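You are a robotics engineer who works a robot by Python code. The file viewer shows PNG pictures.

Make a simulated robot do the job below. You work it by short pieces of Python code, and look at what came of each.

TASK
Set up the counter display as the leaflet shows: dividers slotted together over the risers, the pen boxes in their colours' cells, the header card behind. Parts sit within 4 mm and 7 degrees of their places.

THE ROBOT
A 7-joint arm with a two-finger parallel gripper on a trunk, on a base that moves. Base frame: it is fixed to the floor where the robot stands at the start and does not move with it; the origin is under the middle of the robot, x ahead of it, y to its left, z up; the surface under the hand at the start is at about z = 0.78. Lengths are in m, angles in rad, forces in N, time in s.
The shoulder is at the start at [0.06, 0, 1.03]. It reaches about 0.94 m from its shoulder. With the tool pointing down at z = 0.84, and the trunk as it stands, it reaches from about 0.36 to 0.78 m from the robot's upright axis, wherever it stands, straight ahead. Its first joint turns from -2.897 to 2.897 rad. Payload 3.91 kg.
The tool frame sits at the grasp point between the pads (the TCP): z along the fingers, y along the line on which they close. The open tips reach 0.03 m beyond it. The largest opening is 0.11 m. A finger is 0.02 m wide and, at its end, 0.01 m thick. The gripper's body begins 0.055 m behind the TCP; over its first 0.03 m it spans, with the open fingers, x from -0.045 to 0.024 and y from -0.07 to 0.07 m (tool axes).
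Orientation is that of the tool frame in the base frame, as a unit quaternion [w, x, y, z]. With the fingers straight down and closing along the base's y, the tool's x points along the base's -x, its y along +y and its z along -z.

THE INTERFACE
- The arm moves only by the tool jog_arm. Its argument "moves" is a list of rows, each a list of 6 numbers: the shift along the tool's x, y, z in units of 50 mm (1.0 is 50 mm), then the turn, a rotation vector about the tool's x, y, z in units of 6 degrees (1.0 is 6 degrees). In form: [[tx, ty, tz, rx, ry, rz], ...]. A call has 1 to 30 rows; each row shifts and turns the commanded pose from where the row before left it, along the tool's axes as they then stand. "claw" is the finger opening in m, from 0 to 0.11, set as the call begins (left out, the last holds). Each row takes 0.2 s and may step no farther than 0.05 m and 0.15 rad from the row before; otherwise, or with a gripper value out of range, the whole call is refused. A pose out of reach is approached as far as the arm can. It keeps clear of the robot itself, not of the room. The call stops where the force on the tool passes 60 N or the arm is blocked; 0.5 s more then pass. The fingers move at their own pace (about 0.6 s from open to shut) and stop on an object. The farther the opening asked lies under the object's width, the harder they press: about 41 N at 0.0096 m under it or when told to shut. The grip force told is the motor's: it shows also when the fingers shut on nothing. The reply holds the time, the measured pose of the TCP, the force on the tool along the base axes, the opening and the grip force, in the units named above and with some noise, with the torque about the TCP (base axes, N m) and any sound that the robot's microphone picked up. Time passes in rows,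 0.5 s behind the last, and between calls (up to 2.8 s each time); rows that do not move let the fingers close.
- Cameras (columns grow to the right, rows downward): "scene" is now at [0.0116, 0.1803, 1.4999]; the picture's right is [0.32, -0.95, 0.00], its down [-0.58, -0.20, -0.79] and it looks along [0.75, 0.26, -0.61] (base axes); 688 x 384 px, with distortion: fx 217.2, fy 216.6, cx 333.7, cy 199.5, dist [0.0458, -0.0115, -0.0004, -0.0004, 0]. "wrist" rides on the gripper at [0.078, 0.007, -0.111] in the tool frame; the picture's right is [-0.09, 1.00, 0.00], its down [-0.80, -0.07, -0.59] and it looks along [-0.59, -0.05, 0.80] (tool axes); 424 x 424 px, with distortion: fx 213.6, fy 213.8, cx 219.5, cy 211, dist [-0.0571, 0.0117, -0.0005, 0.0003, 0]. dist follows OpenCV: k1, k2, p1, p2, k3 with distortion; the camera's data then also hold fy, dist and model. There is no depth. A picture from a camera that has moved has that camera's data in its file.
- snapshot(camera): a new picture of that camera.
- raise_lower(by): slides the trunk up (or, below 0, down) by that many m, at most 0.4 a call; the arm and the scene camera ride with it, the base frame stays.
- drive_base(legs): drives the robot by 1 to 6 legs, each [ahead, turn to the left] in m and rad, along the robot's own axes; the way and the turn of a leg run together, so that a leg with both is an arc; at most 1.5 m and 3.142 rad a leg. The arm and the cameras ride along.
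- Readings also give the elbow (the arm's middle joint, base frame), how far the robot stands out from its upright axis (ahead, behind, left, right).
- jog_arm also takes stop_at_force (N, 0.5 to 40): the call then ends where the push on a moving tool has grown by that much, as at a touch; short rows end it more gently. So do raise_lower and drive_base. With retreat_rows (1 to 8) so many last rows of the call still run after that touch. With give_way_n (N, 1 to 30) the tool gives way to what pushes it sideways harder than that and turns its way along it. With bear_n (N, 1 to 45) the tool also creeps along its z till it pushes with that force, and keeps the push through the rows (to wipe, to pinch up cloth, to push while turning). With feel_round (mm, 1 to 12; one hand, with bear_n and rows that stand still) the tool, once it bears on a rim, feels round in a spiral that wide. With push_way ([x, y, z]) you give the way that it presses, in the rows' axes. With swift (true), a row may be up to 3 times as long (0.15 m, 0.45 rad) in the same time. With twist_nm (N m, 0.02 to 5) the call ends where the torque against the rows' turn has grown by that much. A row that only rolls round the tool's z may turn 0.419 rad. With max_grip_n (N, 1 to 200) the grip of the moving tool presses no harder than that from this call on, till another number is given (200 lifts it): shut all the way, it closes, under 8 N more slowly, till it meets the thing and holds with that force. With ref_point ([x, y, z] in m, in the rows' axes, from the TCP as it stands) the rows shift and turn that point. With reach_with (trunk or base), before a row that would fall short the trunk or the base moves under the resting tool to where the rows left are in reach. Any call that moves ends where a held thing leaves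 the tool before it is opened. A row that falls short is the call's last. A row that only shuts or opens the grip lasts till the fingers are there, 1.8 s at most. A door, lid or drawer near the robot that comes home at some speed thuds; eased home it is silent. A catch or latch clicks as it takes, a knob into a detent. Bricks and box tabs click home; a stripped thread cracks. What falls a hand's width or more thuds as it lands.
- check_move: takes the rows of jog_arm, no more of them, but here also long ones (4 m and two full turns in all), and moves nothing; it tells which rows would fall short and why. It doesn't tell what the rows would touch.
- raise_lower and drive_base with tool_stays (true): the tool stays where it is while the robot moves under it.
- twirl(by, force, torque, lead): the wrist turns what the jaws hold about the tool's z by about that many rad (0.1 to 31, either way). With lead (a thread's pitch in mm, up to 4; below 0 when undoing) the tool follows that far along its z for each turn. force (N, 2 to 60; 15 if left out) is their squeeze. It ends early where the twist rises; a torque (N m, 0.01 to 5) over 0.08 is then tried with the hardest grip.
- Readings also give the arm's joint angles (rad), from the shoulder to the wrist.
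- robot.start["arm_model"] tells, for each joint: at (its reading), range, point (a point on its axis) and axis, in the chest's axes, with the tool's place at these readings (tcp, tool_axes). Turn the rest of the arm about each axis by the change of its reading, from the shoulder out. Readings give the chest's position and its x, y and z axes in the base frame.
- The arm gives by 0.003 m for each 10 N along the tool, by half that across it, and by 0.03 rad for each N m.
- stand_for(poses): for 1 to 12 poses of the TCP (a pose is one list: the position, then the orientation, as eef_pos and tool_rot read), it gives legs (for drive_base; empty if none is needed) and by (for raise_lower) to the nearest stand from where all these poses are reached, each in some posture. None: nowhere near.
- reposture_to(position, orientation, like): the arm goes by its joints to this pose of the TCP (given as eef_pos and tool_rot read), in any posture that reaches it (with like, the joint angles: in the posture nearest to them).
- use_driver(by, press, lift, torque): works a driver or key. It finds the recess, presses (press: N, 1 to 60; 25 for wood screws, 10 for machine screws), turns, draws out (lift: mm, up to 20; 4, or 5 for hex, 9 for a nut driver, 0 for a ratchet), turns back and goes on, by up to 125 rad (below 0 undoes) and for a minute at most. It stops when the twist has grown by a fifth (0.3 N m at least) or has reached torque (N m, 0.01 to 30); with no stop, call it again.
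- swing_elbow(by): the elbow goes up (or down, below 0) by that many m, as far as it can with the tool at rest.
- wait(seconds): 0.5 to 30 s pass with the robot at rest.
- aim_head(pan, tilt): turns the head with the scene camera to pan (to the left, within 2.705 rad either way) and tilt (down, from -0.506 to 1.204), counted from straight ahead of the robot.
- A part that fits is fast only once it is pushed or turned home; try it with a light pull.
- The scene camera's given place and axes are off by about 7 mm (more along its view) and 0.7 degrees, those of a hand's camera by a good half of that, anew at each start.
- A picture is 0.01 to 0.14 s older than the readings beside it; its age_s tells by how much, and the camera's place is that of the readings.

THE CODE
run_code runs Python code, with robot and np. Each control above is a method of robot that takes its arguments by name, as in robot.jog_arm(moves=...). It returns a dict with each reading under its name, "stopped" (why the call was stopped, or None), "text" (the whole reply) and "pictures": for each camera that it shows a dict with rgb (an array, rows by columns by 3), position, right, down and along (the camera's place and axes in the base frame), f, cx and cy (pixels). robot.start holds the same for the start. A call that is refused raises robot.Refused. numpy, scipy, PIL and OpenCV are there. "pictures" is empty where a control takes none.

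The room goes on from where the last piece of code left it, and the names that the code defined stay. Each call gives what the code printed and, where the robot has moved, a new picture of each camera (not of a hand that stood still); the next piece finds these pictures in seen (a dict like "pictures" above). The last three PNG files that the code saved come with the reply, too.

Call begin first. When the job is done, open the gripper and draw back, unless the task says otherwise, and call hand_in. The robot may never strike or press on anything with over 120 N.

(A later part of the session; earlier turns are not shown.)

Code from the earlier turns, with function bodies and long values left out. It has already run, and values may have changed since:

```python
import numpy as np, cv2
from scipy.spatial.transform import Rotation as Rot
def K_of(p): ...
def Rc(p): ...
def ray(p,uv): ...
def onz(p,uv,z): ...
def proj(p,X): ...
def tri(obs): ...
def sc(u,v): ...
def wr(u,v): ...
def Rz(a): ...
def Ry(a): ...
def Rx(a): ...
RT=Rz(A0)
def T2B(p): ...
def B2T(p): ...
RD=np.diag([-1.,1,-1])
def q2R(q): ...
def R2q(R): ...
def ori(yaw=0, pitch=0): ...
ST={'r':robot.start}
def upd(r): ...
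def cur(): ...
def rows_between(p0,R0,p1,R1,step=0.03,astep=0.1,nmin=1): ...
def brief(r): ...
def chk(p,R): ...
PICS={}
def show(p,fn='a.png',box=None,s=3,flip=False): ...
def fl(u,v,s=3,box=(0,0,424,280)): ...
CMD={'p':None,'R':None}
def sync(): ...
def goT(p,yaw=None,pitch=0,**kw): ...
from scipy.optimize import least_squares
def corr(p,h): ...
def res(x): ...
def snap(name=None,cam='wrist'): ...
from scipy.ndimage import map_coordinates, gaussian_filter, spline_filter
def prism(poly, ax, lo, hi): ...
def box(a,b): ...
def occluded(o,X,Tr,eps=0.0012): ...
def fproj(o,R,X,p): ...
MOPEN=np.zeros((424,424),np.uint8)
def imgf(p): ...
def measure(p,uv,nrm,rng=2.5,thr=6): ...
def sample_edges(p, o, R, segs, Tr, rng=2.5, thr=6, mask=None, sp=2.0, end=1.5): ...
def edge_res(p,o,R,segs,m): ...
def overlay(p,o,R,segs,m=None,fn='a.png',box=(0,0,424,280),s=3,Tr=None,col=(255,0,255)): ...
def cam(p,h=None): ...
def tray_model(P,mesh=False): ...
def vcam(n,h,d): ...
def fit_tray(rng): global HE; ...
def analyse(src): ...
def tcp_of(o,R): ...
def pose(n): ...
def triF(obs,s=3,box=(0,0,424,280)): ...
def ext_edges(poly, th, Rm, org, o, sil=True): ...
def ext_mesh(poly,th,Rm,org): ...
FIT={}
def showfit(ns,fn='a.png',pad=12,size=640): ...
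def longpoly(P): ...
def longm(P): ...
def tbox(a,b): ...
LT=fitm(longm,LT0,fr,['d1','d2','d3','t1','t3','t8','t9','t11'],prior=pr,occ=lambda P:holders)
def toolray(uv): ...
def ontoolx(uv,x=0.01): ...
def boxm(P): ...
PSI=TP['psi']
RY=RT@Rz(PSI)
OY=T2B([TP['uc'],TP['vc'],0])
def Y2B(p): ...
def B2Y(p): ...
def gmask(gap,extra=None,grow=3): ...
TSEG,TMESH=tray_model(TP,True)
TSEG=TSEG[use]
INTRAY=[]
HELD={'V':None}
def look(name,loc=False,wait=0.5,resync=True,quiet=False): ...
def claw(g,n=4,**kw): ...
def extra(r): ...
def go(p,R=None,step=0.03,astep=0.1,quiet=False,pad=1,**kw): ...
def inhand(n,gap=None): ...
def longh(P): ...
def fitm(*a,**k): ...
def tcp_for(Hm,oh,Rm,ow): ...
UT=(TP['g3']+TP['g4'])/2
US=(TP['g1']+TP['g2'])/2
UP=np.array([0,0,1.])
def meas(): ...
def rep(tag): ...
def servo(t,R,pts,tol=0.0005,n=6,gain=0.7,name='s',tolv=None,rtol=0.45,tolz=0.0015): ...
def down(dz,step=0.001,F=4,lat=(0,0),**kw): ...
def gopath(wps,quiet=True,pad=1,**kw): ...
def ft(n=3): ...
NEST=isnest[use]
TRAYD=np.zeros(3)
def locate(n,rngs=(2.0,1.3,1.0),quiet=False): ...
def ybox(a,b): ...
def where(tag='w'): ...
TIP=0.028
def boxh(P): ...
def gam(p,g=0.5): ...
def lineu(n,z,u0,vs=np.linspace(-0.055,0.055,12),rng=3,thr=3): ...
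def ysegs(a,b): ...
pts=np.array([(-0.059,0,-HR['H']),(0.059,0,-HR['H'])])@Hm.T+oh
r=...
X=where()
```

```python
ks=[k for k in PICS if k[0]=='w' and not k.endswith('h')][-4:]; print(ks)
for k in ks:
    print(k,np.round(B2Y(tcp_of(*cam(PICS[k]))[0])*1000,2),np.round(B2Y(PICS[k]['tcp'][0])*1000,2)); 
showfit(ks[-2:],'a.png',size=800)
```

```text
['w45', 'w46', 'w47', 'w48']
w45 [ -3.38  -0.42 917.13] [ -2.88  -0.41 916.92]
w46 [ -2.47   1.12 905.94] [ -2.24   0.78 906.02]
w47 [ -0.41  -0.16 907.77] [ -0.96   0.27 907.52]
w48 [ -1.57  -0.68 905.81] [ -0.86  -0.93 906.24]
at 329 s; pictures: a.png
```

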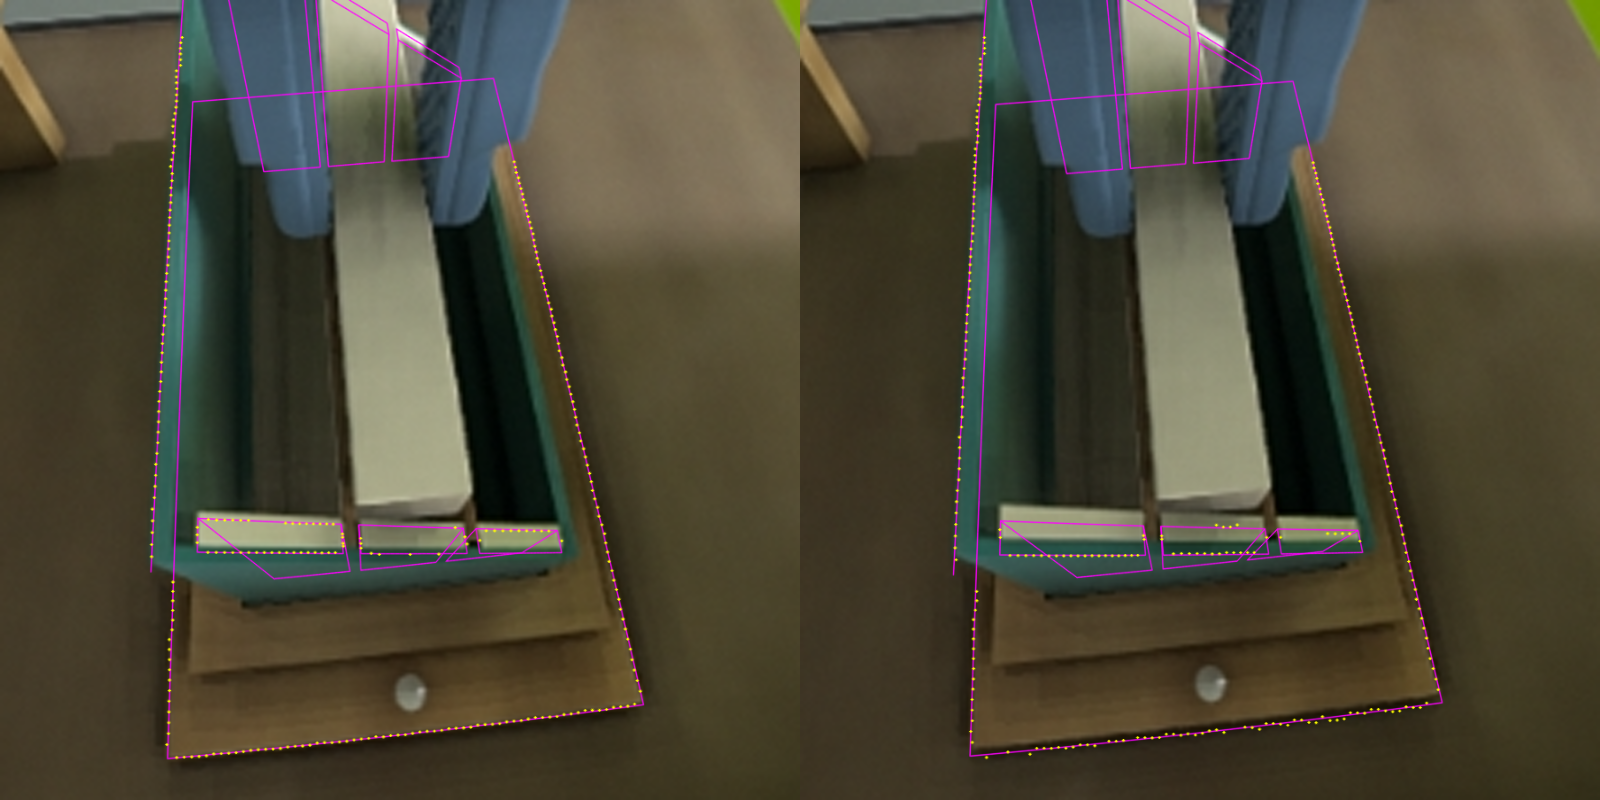

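```python
def grads(p):
    if 'gx' not in p:
        im=gaussian_filter(p['rgb'].astype(float),(0.6,0.6,0)); p['gy'],p['gx']=np.gradient(im,axis=(0,1))
    return p['gx'],p['gy']
def seg_samples(p,o,R,segs,Tr,sp=2.0,end=1.5):
    mask=p.get('mask',MOPEN)
    ok=(((segs[:,0]-o)@R)[:,2]>0.02)&(((segs[:,1]-o)@R)[:,2]>0.02)
    L=np.linalg.norm(fproj(o,R,segs[:,0],p)-fproj(o,R,segs[:,1],p),axis=1); idx=[];ts=[]
    for i in np.where(ok&(L>2*end+0.3))[0]:
        n=int(min(150,max(1,(L[i]-2*end)/sp))); t=(end+(np.arange(n)+.5)/n*(L[i]-2*end))/L[i]; idx+=[i]*n; ts+=list(t)
    idx=np.array(idx,int);ts=np.array(ts); X=segs[idx,0]+(segs[idx,1]-segs[idx,0])*ts[:,None]
    uv=fproj(o,R,X,p); tg=fproj(o,R,X+(segs[idx,1]-segs[idx,0])*1e-3,p)-uv; tg/=np.linalg.norm(tg,axis=1,keepdims=True); nr=np.c_[tg[:,1],-tg[:,0]]
    c=(X-o)@R; k=(uv[:,0]>5)&(uv[:,0]<418)&(uv[:,1]>5)&(uv[:,1]<418)&(np.hypot(c[:,0],c[:,1])<1.6*c[:,2])
    k[k]&=mask[np.round(uv[k,1]).astype(int),np.round(uv[k,0]).astype(int)]==0
    k[k]&=~occluded(o,X[k],Tr)
    return X[k],nr[k]
def coarse(p,o,R,segs,Tr,lim=0.003,st=0.0004,sig=0.004):
    X,nr=seg_samples(p,o,R,segs,Tr); gx,gy=grads(p); g=np.arange(-lim,lim+1e-9,st)
    D=np.array([(a,b,0) for a in g for b in g])@RY.T
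    uv=fproj(o,R,(X[None]-D[:,None]).reshape(-1,3),p); N=np.tile(nr,(len(D),1))
    G=np.stack([map_coordinates(gx[:,:,c],[uv[:,1],uv[:,0]],order=1,mode='nearest')*N[:,0]+map_coordinates(gy[:,:,c],[uv[:,1],uv[:,0]],order=1,mode='nearest')*N[:,1] for c in range(3)],1)
    s=(np.linalg.norm(G,axis=1)**0.7).reshape(len(D),-1).sum(1)*np.exp(-0.5*(np.linalg.norm(D,axis=1)/sig)**2*0.3)
    return D[s.argmax()]
def locate(n,rngs=(1.6,1.2,1.0),quiet=False):
    p=PICS[n]; o0,R0=cam(p); d=np.r_[np.zeros(6),TRAYD]; Tr=np.concatenate([TMESH]+INTRAY)
    vc=lambda d:(o0+d[:3],Rot.from_rotvec(d[3:6]).as_matrix()@R0)
    def sg(d):
        S_=TSEG.copy(); S_[NEST]=(S_[NEST]-OY)@Rz(d[8]).T+OY+RY@[d[6],d[7],0]; return S_
    d[:3]=coarse(p,o0,R0,sg(d),Tr)
    for rng in rngs:
        m=sample_edges(p,*vc(d),sg(d),Tr,rng=rng,thr=5)
        def f(x):
            e=edge_res(p,*vc(x),sg(x),m)/max(0.3,rng/4)
            return np.r_[0.4*np.sign(e)*np.sqrt(np.log1p(e*e)),(x[:3]-RY@[x[6],x[7],0])/0.0007,x[3:6]/np.array([.0008,.0008,.0012]),(x[6:]-TRAYD)/np.array([.0003,.0003,.002])]
        s=least_squares(f,d,x_scale=0.001); d=s.x
    p['loc']=vc(d); p['nest']=d[6:]; FIT[n]=(p,*vc(d),sg(d),m); p['tcp']=tcp_of(*vc(d))
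    if not quiet: print('loc',n,'n',len(m[0]),'res',round(float(np.median(abs(edge_res(p,*vc(d),sg(d),m)))),2),'d',np.round(B2T(d[:3])*1000,2),np.round(np.degrees(B2T(d[3:6])),2),'nest',np.round(d[6:]*1000,2))
TRAYD=np.array([0.0001,0.0003,0])
for k in ks:
    locate(k); tm,Rm=PICS[k]['tcp']; print(np.round(B2Y(pts@Rm.T+tm)*1000,1).tolist())
showfit(ks[-2:],'a.png',size=800)
```

```text
loc w45 n 281 res 0.13 d [ 0.56  1.81 -0.59] [ 0.03 -0.01 -0.  ] nest [ 0.09  0.54 -0.37]
[[-3.5, -58.3, 871.6], [-3.0, 59.7, 871.2]]
loc w46 n 291 res 0.12 d [ 0.25 -0.3   0.08] [-0.02  0.   -0.01] nest [0.21 0.54 0.03]
[[-2.9, -58.8, 861.0], [-2.5, 59.2, 860.8]]
loc w47 n 293 res 0.13 d [-0.48  1.21 -0.52] [ 0.01  0.   -0.01] nest [ 0.04  0.55 -0.32]
[[-1.6, -58.6, 862.3], [-1.2, 59.4, 861.9]]
loc w48 n 292 res 0.13 d [0.7  1.78 0.39] [ 0.02 -0.   -0.01] nest [ 0.21  0.45 -0.06]
[[-1.5, -58.5, 861.2], [-1.1, 59.5, 860.8]]
at 329 s; pictures: a.png
```

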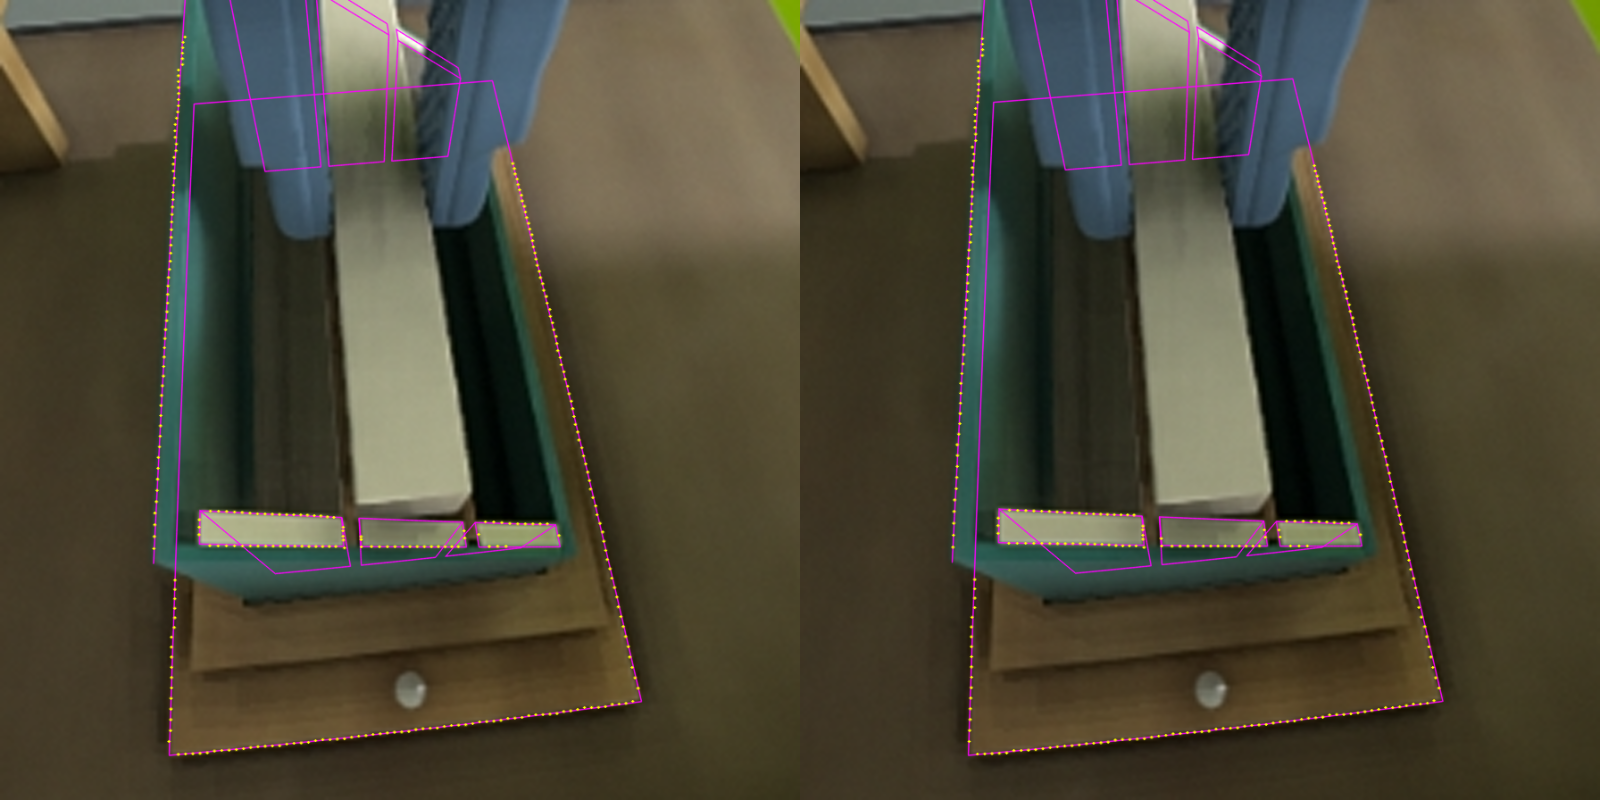

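```python
claw(0.022,n=5); HELD['V']=None
gopath([(CMD['p']+0.035*UP,CMD['R'],0.01)]); claw(0.07)
p=look('r21',loc=True)
overlay(gam(p),*pose('r21'),ysegs((-0.0108,-0.059,0.8105),(0.0074,0.059)),None,'a.png',(150,60,290,240),7);
```

```text
claw 0.022 gap 0.022 gf 0.0 F [-0.2 -0.2  0.7] None []
claw 0.07 gap 0.0694 gf 0.0 F [ 0.   0.1 -0. ] None []
loc r21 n 439 res 0.18 d [ 0.66 -0.32  0.55] [-0.01 -0.01 -0.  ] nest [ 0.04  0.38 -0.24]
look r21 T [631.9 -26.1 940.4] Y [ -0.2   0.8 940.4] vs cmd [ 0.9 -0.8  0.1] [ 0.2   0.07 -0.18] F [0.17, 0.16, -0.23]
at 334 s; pictures: scene, wrist, a.png
```

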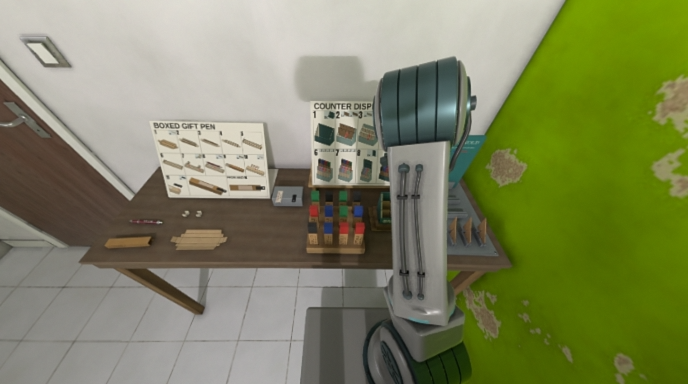

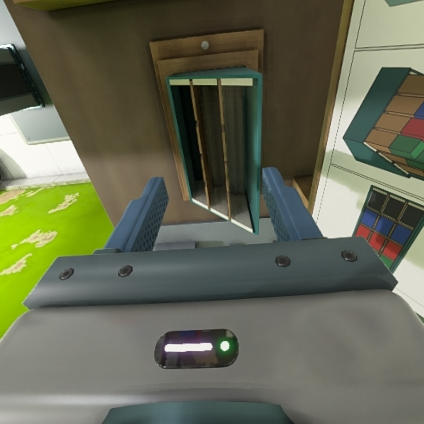

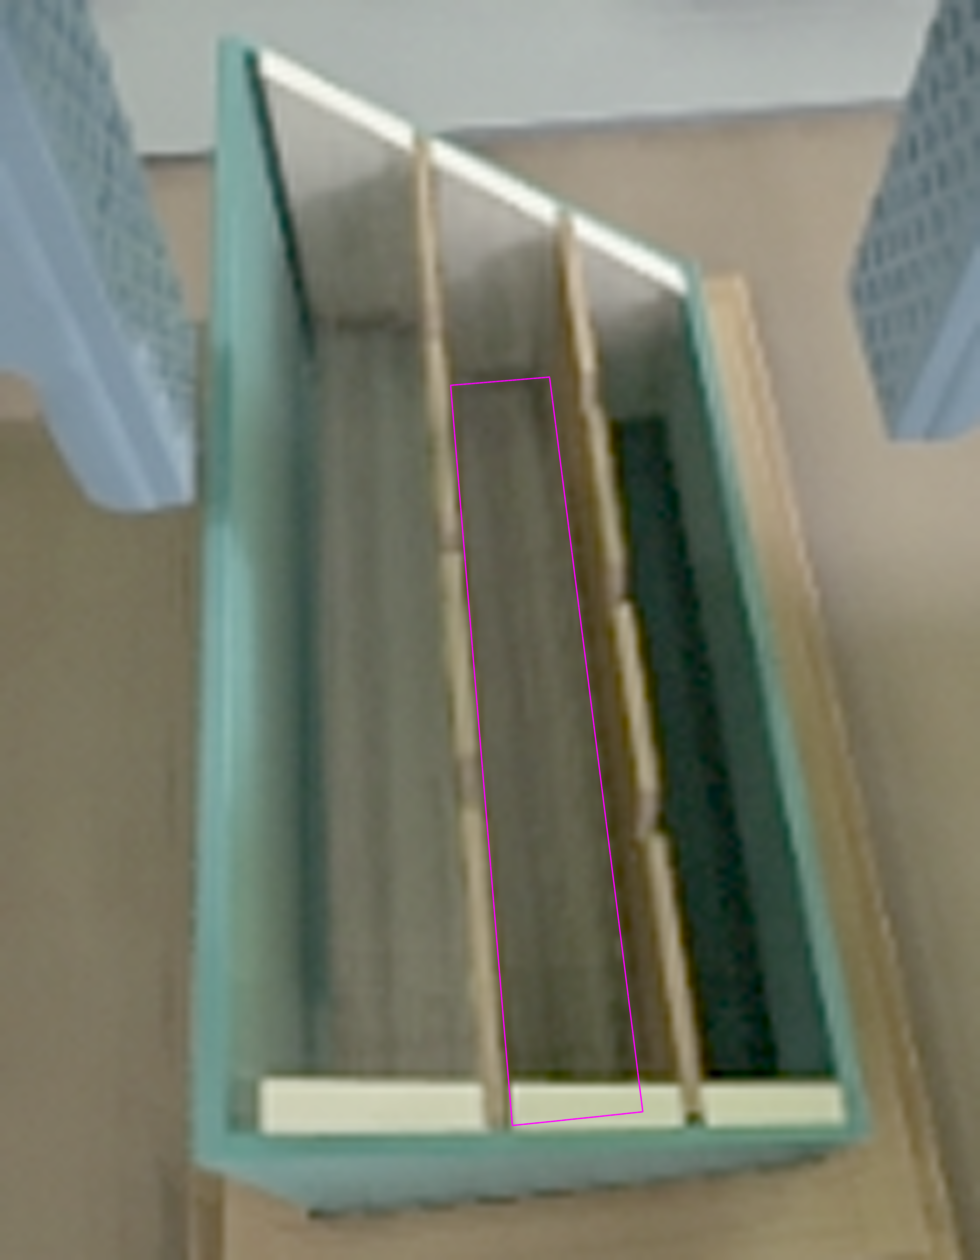

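```python
INTRAY.append(ybox((-0.0108,-0.059,0.7885),(0.0074,0.059,0.8105)))
goT([0.62,-0.03,0.97],quiet=True,claw=0.11)
goT([0.547,-0.19,0.96],-np.pi/2,quiet=True)
goT([0.547,-0.19,0.915],-np.pi/2,0.35,quiet=True)
p=look('c1'); show(p,'a.png',flip=True,box=(110,40,330,250),s=5)
goT([0.547,-0.25,0.925],-np.pi/2,0.35,quiet=True)
p=look('c2'); show(p,'b.png',flip=True,box=(110,0,330,220),s=5)
```

```text
look c1 T [ 548.7 -191.5  913.5] Y [ -84.4 -164.1  913.5] vs cmd [ 1.7 -1.5 -1.5] [-0.    0.01  0.14] F [0.06, 0.13, 0.05]
look c2 T [ 544.3 -248.6  927.6] Y [ -89.1 -221.1  927.6] vs cmd [-2.7  1.4  2.6] [0.05 0.03 0.22] F [-0.15, 0.07, -0.48]
at 340 s; pictures: scene, wrist, a.png, b.png
```

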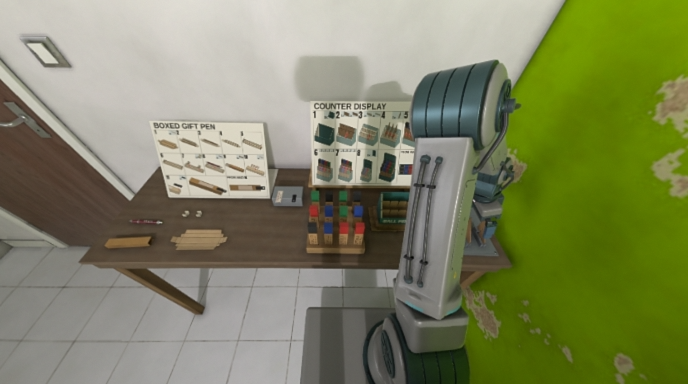

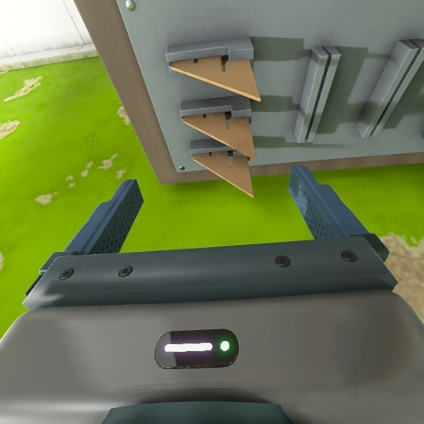

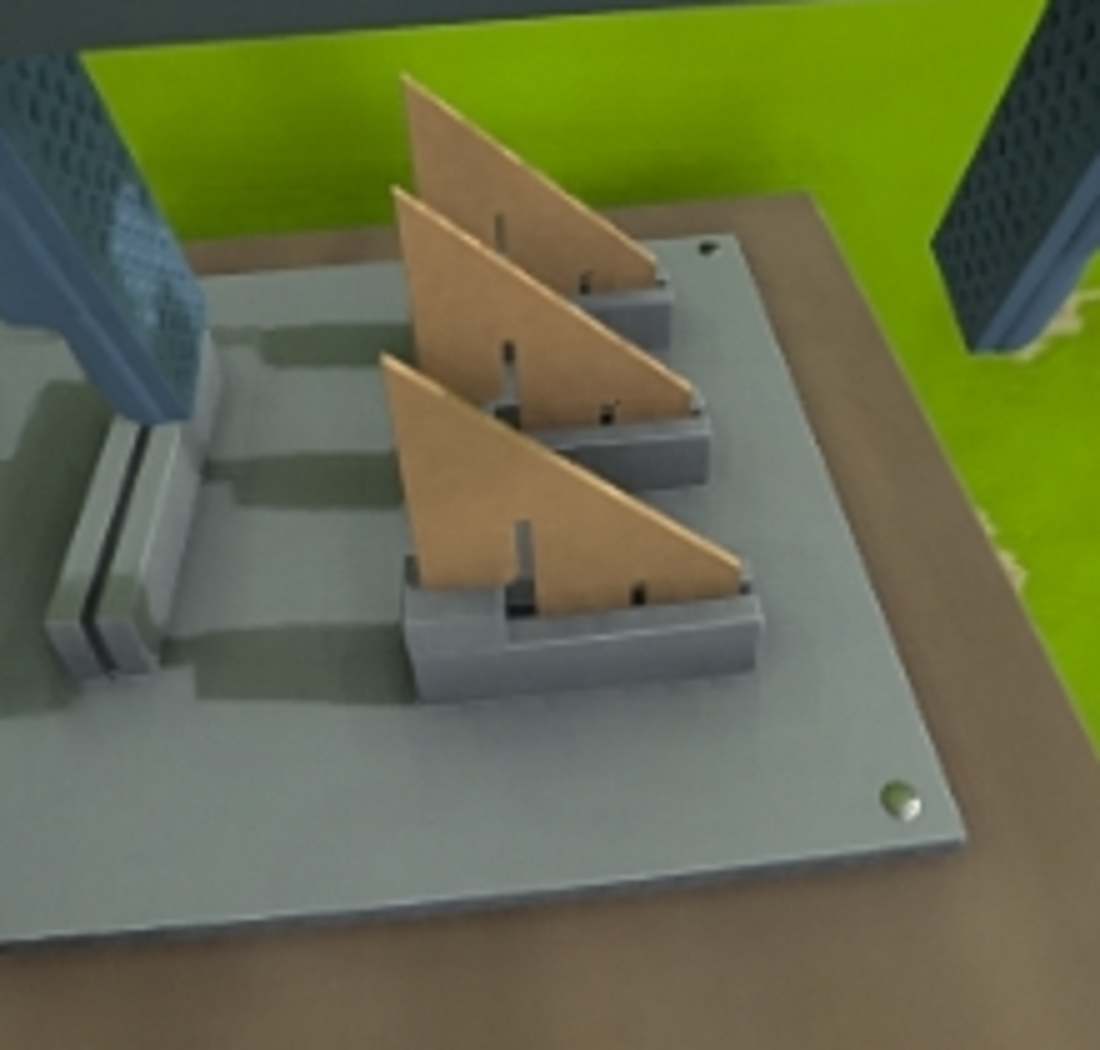

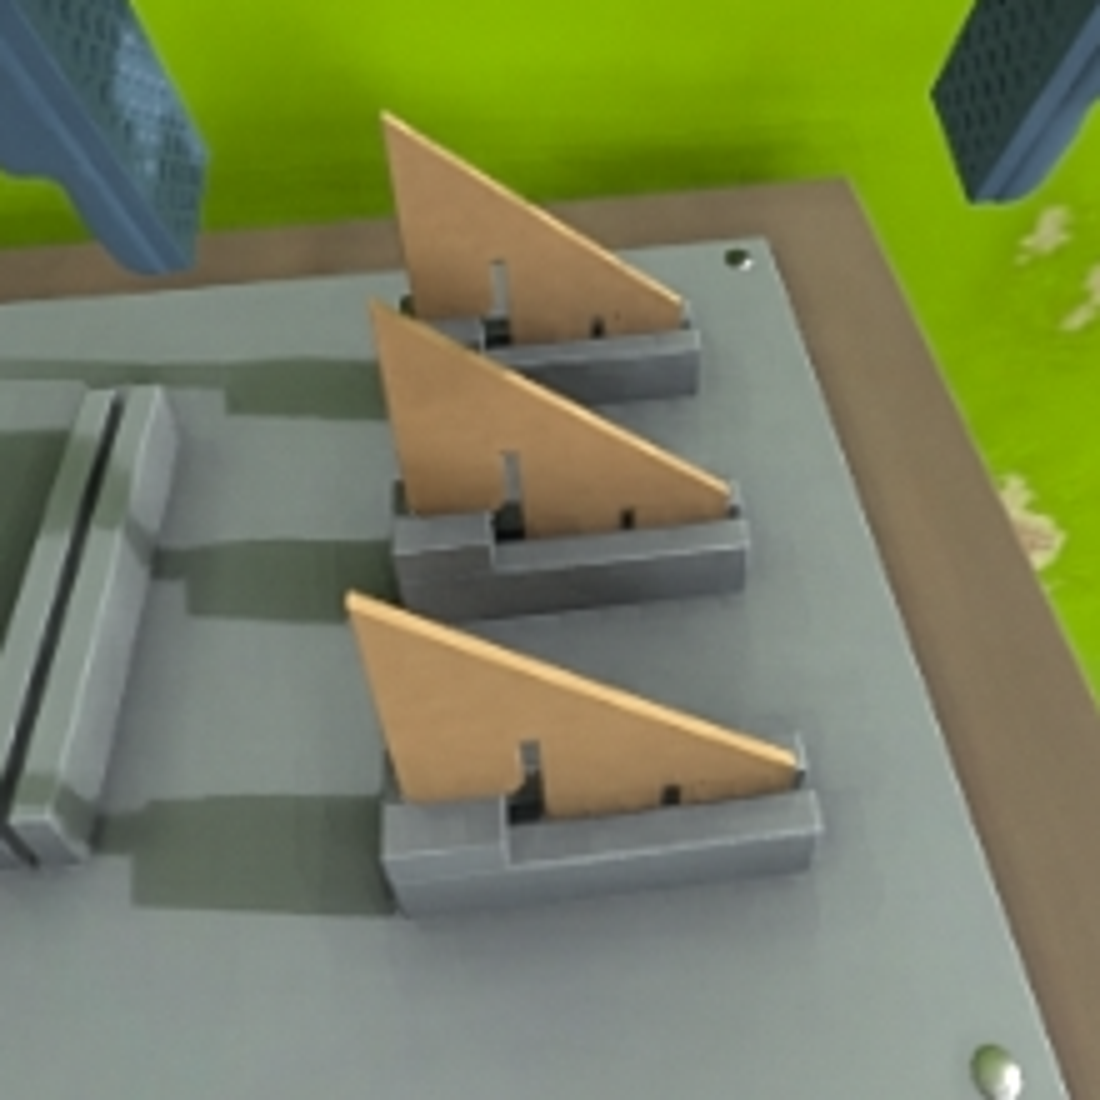

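```python
def crosspoly(P):
    L,s1,s2,sw=P['L'],P['s1'],P['s2'],P['sw']; H=P['H']; H1=P['H1']; c=0.0025; cz=0.005
    return [(0,0),(-L,-P['hf']),(-L,-H),(-s2-sw-c,-H),(-s2-sw,-H+cz),(-s2-sw,-P['d2']),(-s2+sw,-P['d2']),(-s2+sw,-H+cz),(-s2+sw+c,-H),(-s1-sw-c,-H),(-s1-sw,-H+cz),(-s1-sw,-P['d1']),(-s1+sw,-P['d1']),(-s1+sw,-H1+cz),(-s1+sw+c,-H1),(0,-H1)]
def crossm(P,ids=(0,1,2)):
    return [(crosspoly(P),P['th'],RT@Rz(P['yaw%d'%i])@Rx(P['lean%d'%i])@Ry(P['roll%d'%i]),T2B([P['u%d'%i],P['v%d'%i],P['z%d'%i]])) for i in ids]
XP0=dict(L=0.062,hf=0.062,s1=0.02,s2=0.042,sw=0.0014,H=0.087,H1=0.065,d1=0.043,d2=0.065,th=0.002)
for i,v in enumerate((-0.213,-0.263,-0.313)): XP0.update({'u%d'%i:0.5778+0.0003*i,'v%d'%i:v,'z%d'%i:0.8732,'yaw%d'%i:PSI,'lean%d'%i:0,'roll%d'%i:0})
def xocc(P,ids=(0,1,2)):
    M=[]
    for i in range(3):
        v=XP0['v%d'%i]; M+=[tbox((0.511,v-0.009,0.785),(0.583,v+0.009,0.805)),tbox((0.559,v-0.009,0.785),(0.583,v+0.009,0.815))]
        if i in ids: M.append(prism(np.array([(-0.0007,-0.0015),(-0.0605,-0.0615),(-0.0007,-0.0615)]),1,-0.0003,0.0003)@RT.T+T2B([P['u%d'%i],P['v%d'%i],P['z%d'%i]]))
    return np.concatenate(M)
fr=['L','hf','s1','s2','sw','d1','d2']+[k+str(i) for i in range(3) for k in('u','v','z','yaw','lean','roll')]
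pr={k+str(i):0.01 for i in range(3) for k in('yaw','lean','roll')}; pr['sw']=0.0003
XV=['c1','c2','d1','d3','g1','g6','g8','t1','t8']
XP=fitm(crossm,XP0,fr,XV,rngs=(3,2,1.3),prior=pr,occ=xocc); showfit(['c1','c2','d1','g6'],'a.png',size=700)
```

```text
L=62.03(0.42) hf=62.29(0.60) s1=20.22(0.17) s2=42.32(0.29) sw=1.49(0.11) d1=42.00(1.13) d2=64.53(1.07) u0=578.27(0.20) v0=-212.28(0.21) z0=874.03(0.34) yaw0=8.29(4.38) lean0=-1.68(4.52) roll0=-1.16(3.84) u1=578.60(0.22) v1=-262.12(0.26) z1=874.29(0.35) yaw1=9.74(5.33) lean1=0.41(5.30) roll1=0.49(4.08) u2=578.83(0.22) v2=-311.71(0.34) z2=874.89(0.39) yaw2=3.77(6.51) lean2=-5.46(6.20) roll2=-2.06(4.17)
  n,res [('c1', 166, 0.09), ('c2', 204, 0.12), ('d1', 156, 0.13), ('d3', 98, 0.09), ('g1', 116, 0.23), ('g6', 127, 0.24), ('g8', 104, 0.21), ('t1', 80, 0.11), ('t8', 141, 0.1)]
at 340 s; pictures: a.png
```

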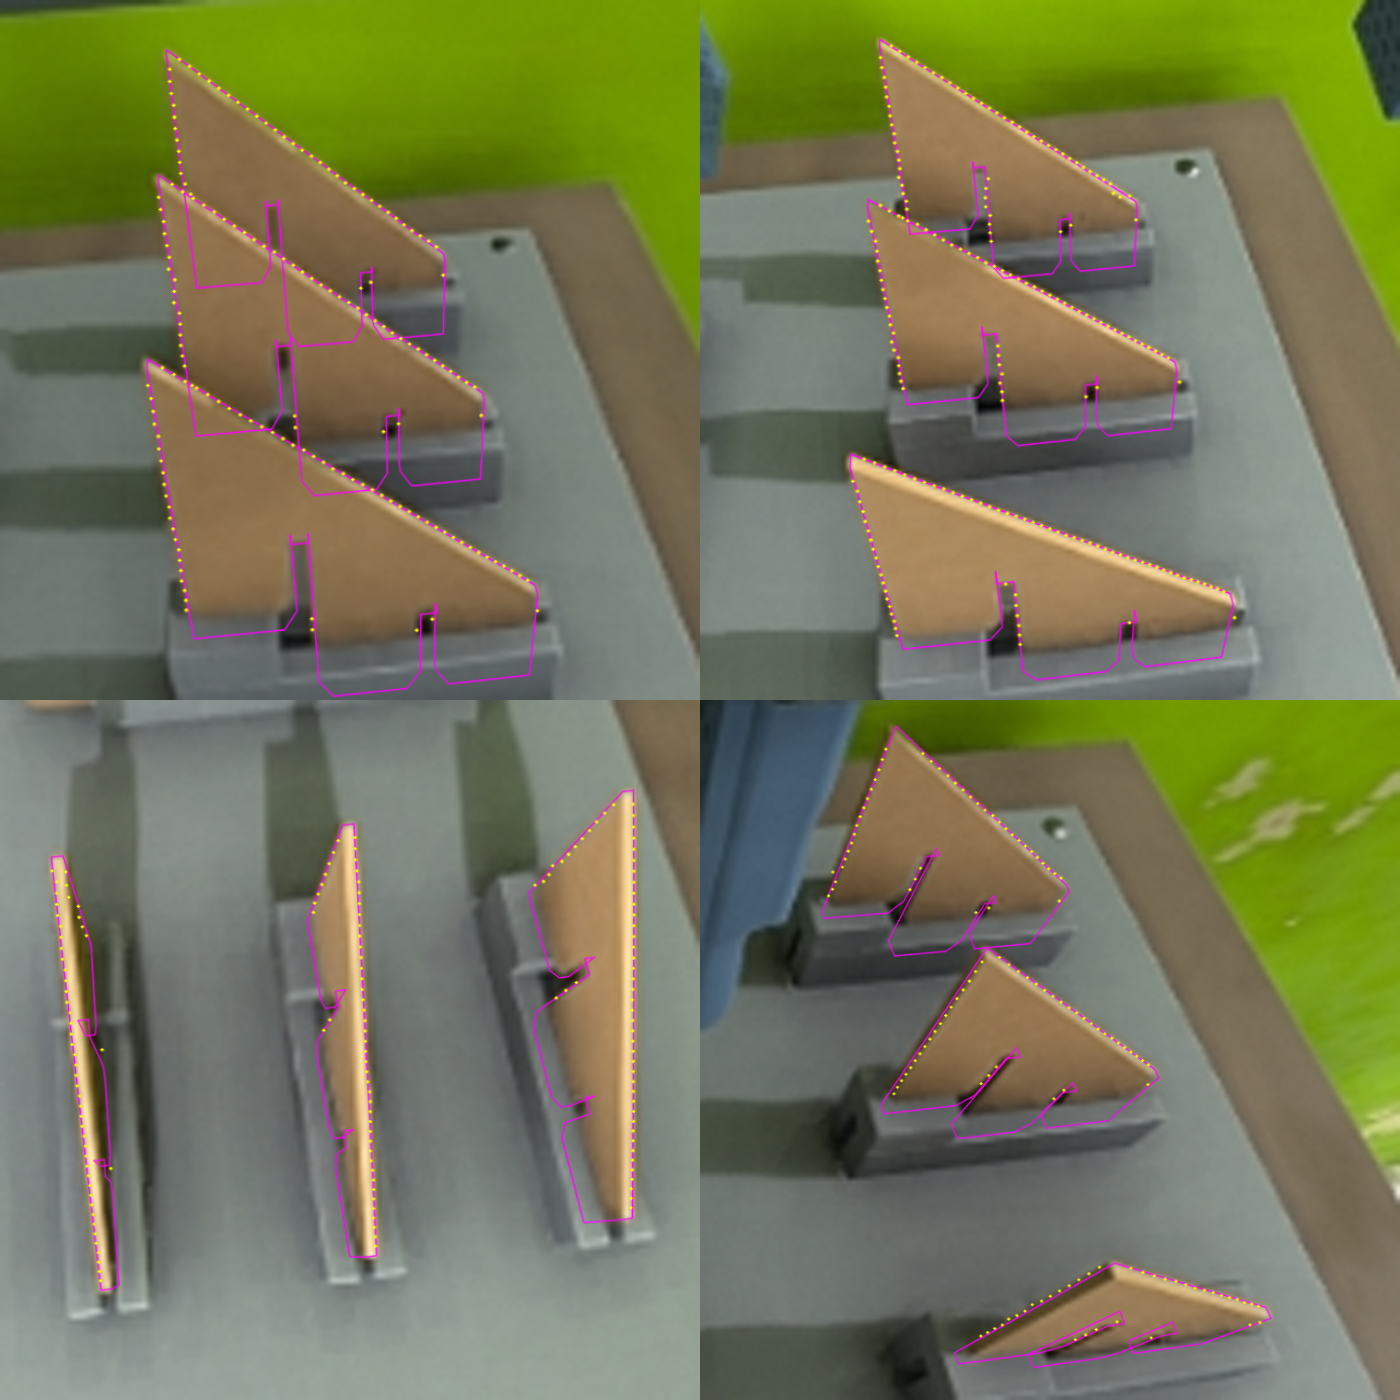

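```python
goT([0.56,-0.22,0.98],-np.pi/2,0,quiet=True)
goT([0.60,-0.05,0.98],PSI,0,quiet=True)
go(Y2B([0.02,-0.01,0.94]),ori(PSI,0.0),quiet=True); p=look('e1',loc=True); show(p,'a.png',flip=True,box=(110,20,330,200),s=5)
go(Y2B([0.0,-0.01,0.935]),ori(PSI,0.25),quiet=True); p=look('e2',loc=True)
def longy(P):
    out=[]
    for k,H in(('s',0.0654),('t',0.0874)):
        Q=dict(LT);Q.update(H=H,c=P['c'],sw=P['sw'],sp=P['sp'])
        out.append((longpoly(Q),0.002,RY@Rz(np.pi/2+P['yaw'+k]),Y2B([P['u'+k],P['v'+k],P['z'+k]])))
    return out
LY0=dict(us=US,vs=0,zs=0.854,yaws=0,ut=UT,vt=0,zt=0.876,yawt=0,c=0.002,sw=0.0014,sp=0.0307)
LY=fitm(longy,LY0,['us','vs','zs','ut','vt','zt','sw','sp','c'],['e1','e2'],rngs=(2,1.3,1.0),prior=dict(us=0.0004,ut=0.0004,zs=0.001,zt=0.001,sw=0.0003,c=0.001),occ=lambda P:np.concatenate([TMESH,ybox((US-.0003,-.06,.79),(US+.0003,.06,.831))])); showfit(['e1','e2'],'b.png',size=800)
```

```text
loc e1 n 443 res 0.1 d [ 0.16  0.1  -0.57] [-0.01  0.02 -0.02] nest [0.46 0.41 0.89]
look e1 T [652.6 -39.  938.1] Y [ 20.4 -12.2 938.1] vs cmd [ 0.4 -2.2 -1.9] [ 0.14 -0.17 -0.25] F [0.1, -0.25, 0.09]
loc e2 n 486 res 0.13 d [0.16 0.1  0.01] [-0.01 -0.01 -0.02] nest [0.03 0.43 0.66]
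look e2 T [632.5 -35.8 935.7] Y [  0.3  -8.8 935.7] vs cmd [0.3 1.2 0.7] [-0.19  0.28 -0.25] F [-0.03, -0.3, -0.03]
us=-12.79(0.22) vs=-0.57(0.26) zs=854.46(0.52) ut=9.46(0.25) vt=-0.52(0.22) zt=876.74(0.47) sw=1.48(0.10) sp=30.96(0.15) c=1.97(0.79)
  n,res [('e1', 181, 0.14), ('e2', 188, 0.14)]
at 348 s; pictures: scene, wrist, a.png, b.png
```

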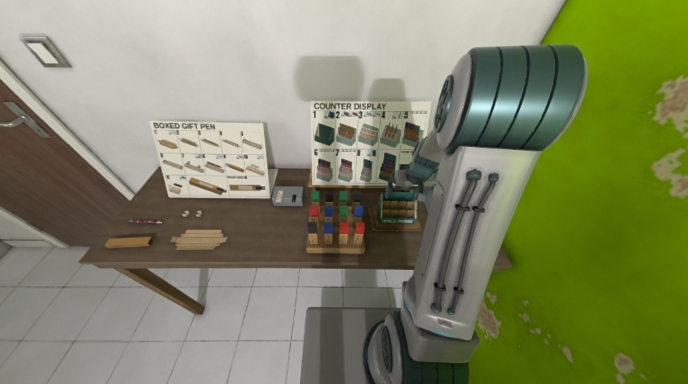

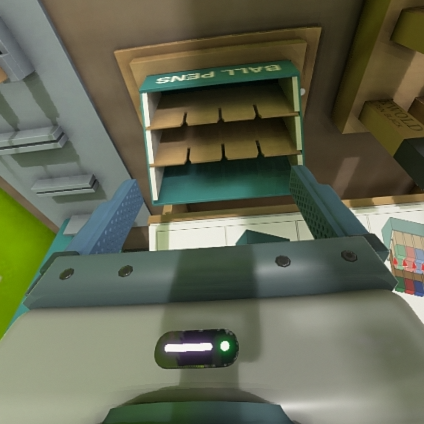

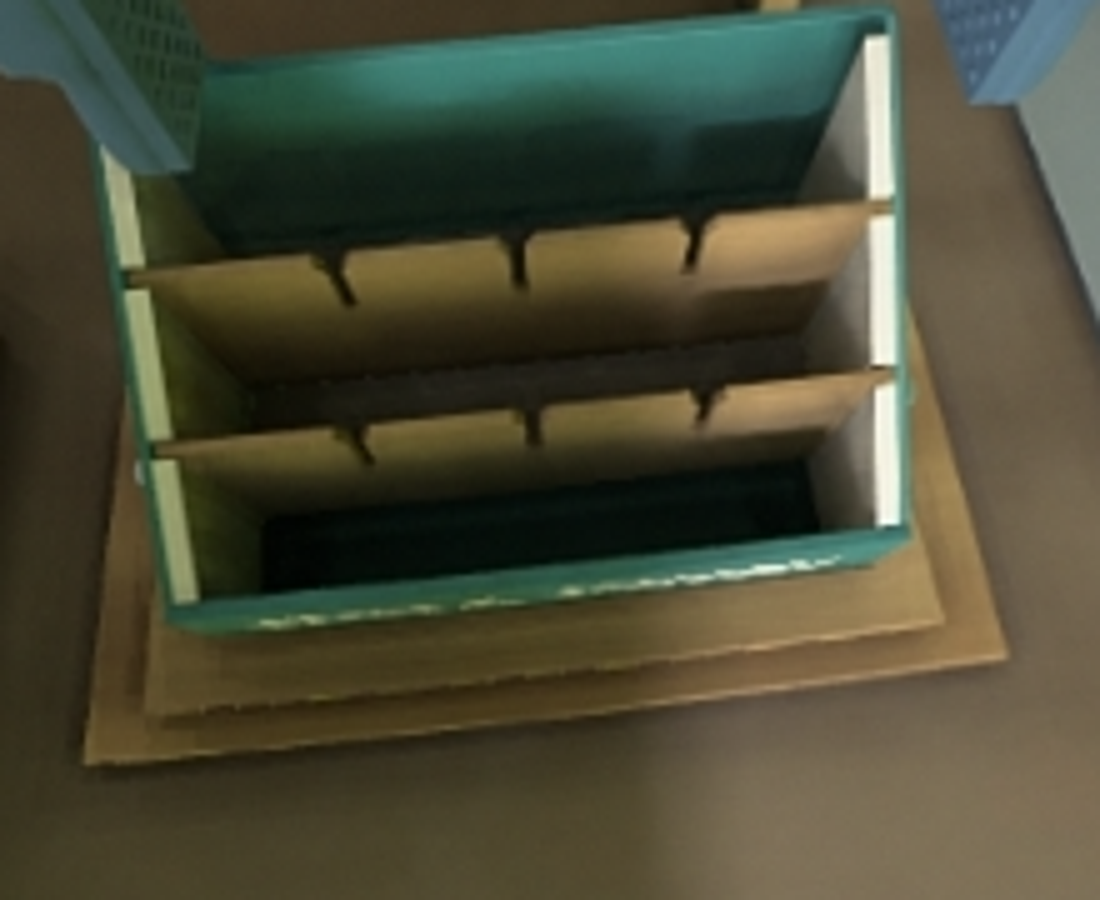

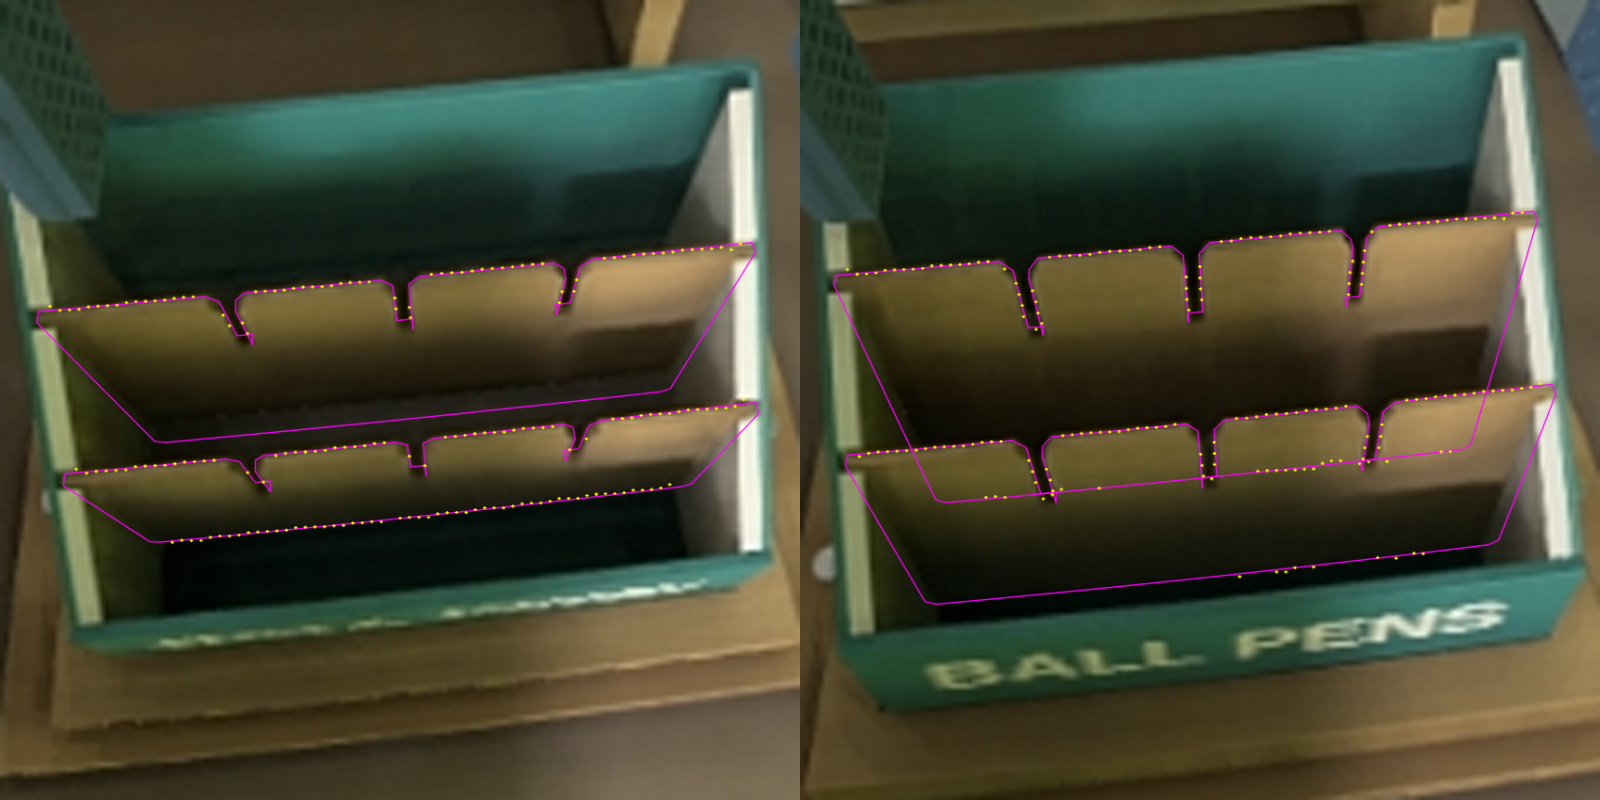

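```python
TIP=0.029
XLEFT=[0,1,2]
def crossh(P): return [(crosspoly(P),P['th'],RD@Rz(P['yaw'])@Rx(P['lean'])@Ry(P['roll']),np.array([P['x'],P['y'],P['z']]))]
def xrel(n,i):
    # common shift of the stand's dividers in this picture, then the one to pick
    def m(P):
        Q=dict(XP)
        for j in XLEFT: Q['u%d'%j]+=P['du'];Q['v%d'%j]+=P['dv'];Q['z%d'%j]+=P['dz']
        return crossm(Q,XLEFT)
    segs=np.concatenate([ext_edges(*a,pose(n)[0],False)[0][ext_edges(*a,pose(n)[0],False)[1]] for a in m(dict(du=0,dv=0,dz=0))])
    d=-B2T(coarse(PICS[n],*pose(n),segs,xocc(XP,XLEFT)))
    D=fitm(m,dict(du=d[0],dv=d[1],dz=0),['du','dv','dz'],[n],rngs=(1.5,1.2),dpose=False,sil=False,prior=dict(du=0.002,dv=0.002,dz=0.0007),occ=lambda P:xocc(XP,XLEFT))
    return T2B([XP['u%d'%i]+D['du'],XP['v%d'%i]+D['dv'],XP['z%d'%i]+D['dz']])
def pick_cross(i):
    goT([XP['u%d'%i]-0.009,XP['v%d'%i],0.96],PSI,0,quiet=True,claw=0.024)
    goT([XP['u%d'%i]-0.009,XP['v%d'%i],0.912],quiet=True)
    p=look('xa%d'%i); ap=xrel('xa%d'%i,i); showfit(['xa%d'%i],'a.png',size=800)
    assert len(FIT['xa%d'%i][4][0])>40
    gopath([(ap+RY@[-0.009,0.0004,TIP-0.017],ori(PSI),0.005)],quiet=False,stop_at_force=4)
    p=look('xb%d'%i,resync=False); ap=xrel('xb%d'%i,i); tm,Rm=p['tcp']; oh=Rm.T@(ap-tm); print('apex in tool',oh*1000)
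    if abs(oh[1]+0.0004)>0.0007:
        gopath([(CMD['p']+Rm@[0,oh[1]+0.0004,0],CMD['R'],0.005)],pad=2)
        p=look('xb%d'%i,resync=False); ap=xrel('xb%d'%i,i); tm,Rm=p['tcp']; oh=Rm.T@(ap-tm); print('apex in tool',oh*1000)
    roll=Rot.from_matrix(RD.T@Rm.T@RY).as_rotvec()[1]
    claw(0.0,n=7,max_grip_n=25)
    gopath([(CMD['p']+0.028*UP,CMD['R'],0.004)],quiet=False,stop_at_force=8)
    gopath([(CMD['p']+0.04*UP,CMD['R'],0.02)])
    XLEFT.remove(i)
    p=look('xc%d'%i,resync=False)
    H0=dict(XP); H0.update(x=oh[0],y=-0.0004,z=oh[2],yaw=-0.003,lean=0.005,roll=roll); print('roll',roll)
    H=fitm(crossh,H0,['x','y','z','yaw','lean','roll'],[inhand('xc%d'%i)],dpose=False,sil=False,rngs=(1.5,1.2,1.0),prior=dict(x=0.0006,z=0.0008,roll=0.008,lean=0.01,yaw=0.01,y=0.001)); showfit(['xc%dh'%i],'b.png',size=800)
    return H
HX=pick_cross(0)
```

```text
look xa0 T [ 569.1 -214.3  912.3] Y [ -64.2 -187.   912.3] vs cmd [-0.2 -2.   0.3] [-0.07 -0.21  0.49] F [0.61, 0.15, 0.14]
du=0.19(0.17) dv=0.20(0.08) dz=0.23(0.25)
  n,res [('xa0', 345, 0.16)]
t 356.0 Y [ -63.8 -182.3  886.4] F [ 0.9 -0.  -0.1] M [0.04 0.   0.01] gap 0.0257 
look xb0 T [ 570.  -210.5  886.9] Y [ -63.2 -183.2  886.9] vs cmd [0.6 1.2 0.6] [ 0.01 -0.17 -0.17] F [0.12, -0.14, 0.19]
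du=0.07(0.13) dv=-0.08(0.06) dz=0.71(0.18)
  n,res [('xb0', 421, 0.15)]
apex in tool [-8.2834 -1.8629 12.1725]
look xb0 T [ 569.8 -210.4  887.3] Y [ -63.4 -183.1  887.3] vs cmd [0.4 2.8 1.1] [ 0.05 -0.13 -0.1 ] F [0.55, -0.12, 0.08]
du=-0.20(0.12) dv=1.15(0.06) dz=1.30(0.18)
  n,res [('xb0', 429, 0.15)]
apex in tool [-8.2215 -0.7873 12.0181]
claw 0.0 gap 0.0004 gf 40.8 F [-0.1 -0.6  0.1] None []
t 362.0 Y [ -64.2 -184.7  915.7] F [-0.5 -1.   0.1] M [ 0.02 -0.01  0.  ] gap 0.0004 
look xc0 T [ 568.5 -211.4  954.6] Y [ -64.8 -184.1  954.6] vs cmd [-1.   1.8  0.3] [ 0.08 -0.18 -0.24] F [0.62, -0.14, 0.05]
roll 0.002306681610667497
x=-8.34(0.55) y=-0.24(0.22) z=12.00(0.79) yaw=-5.95(4.56) lean=-1.54(3.67) roll=1.17(7.53)
  n,res [('xc0h', 113, 0.18)]
at 363 s; pictures: scene, wrist, a.png, b.png
```

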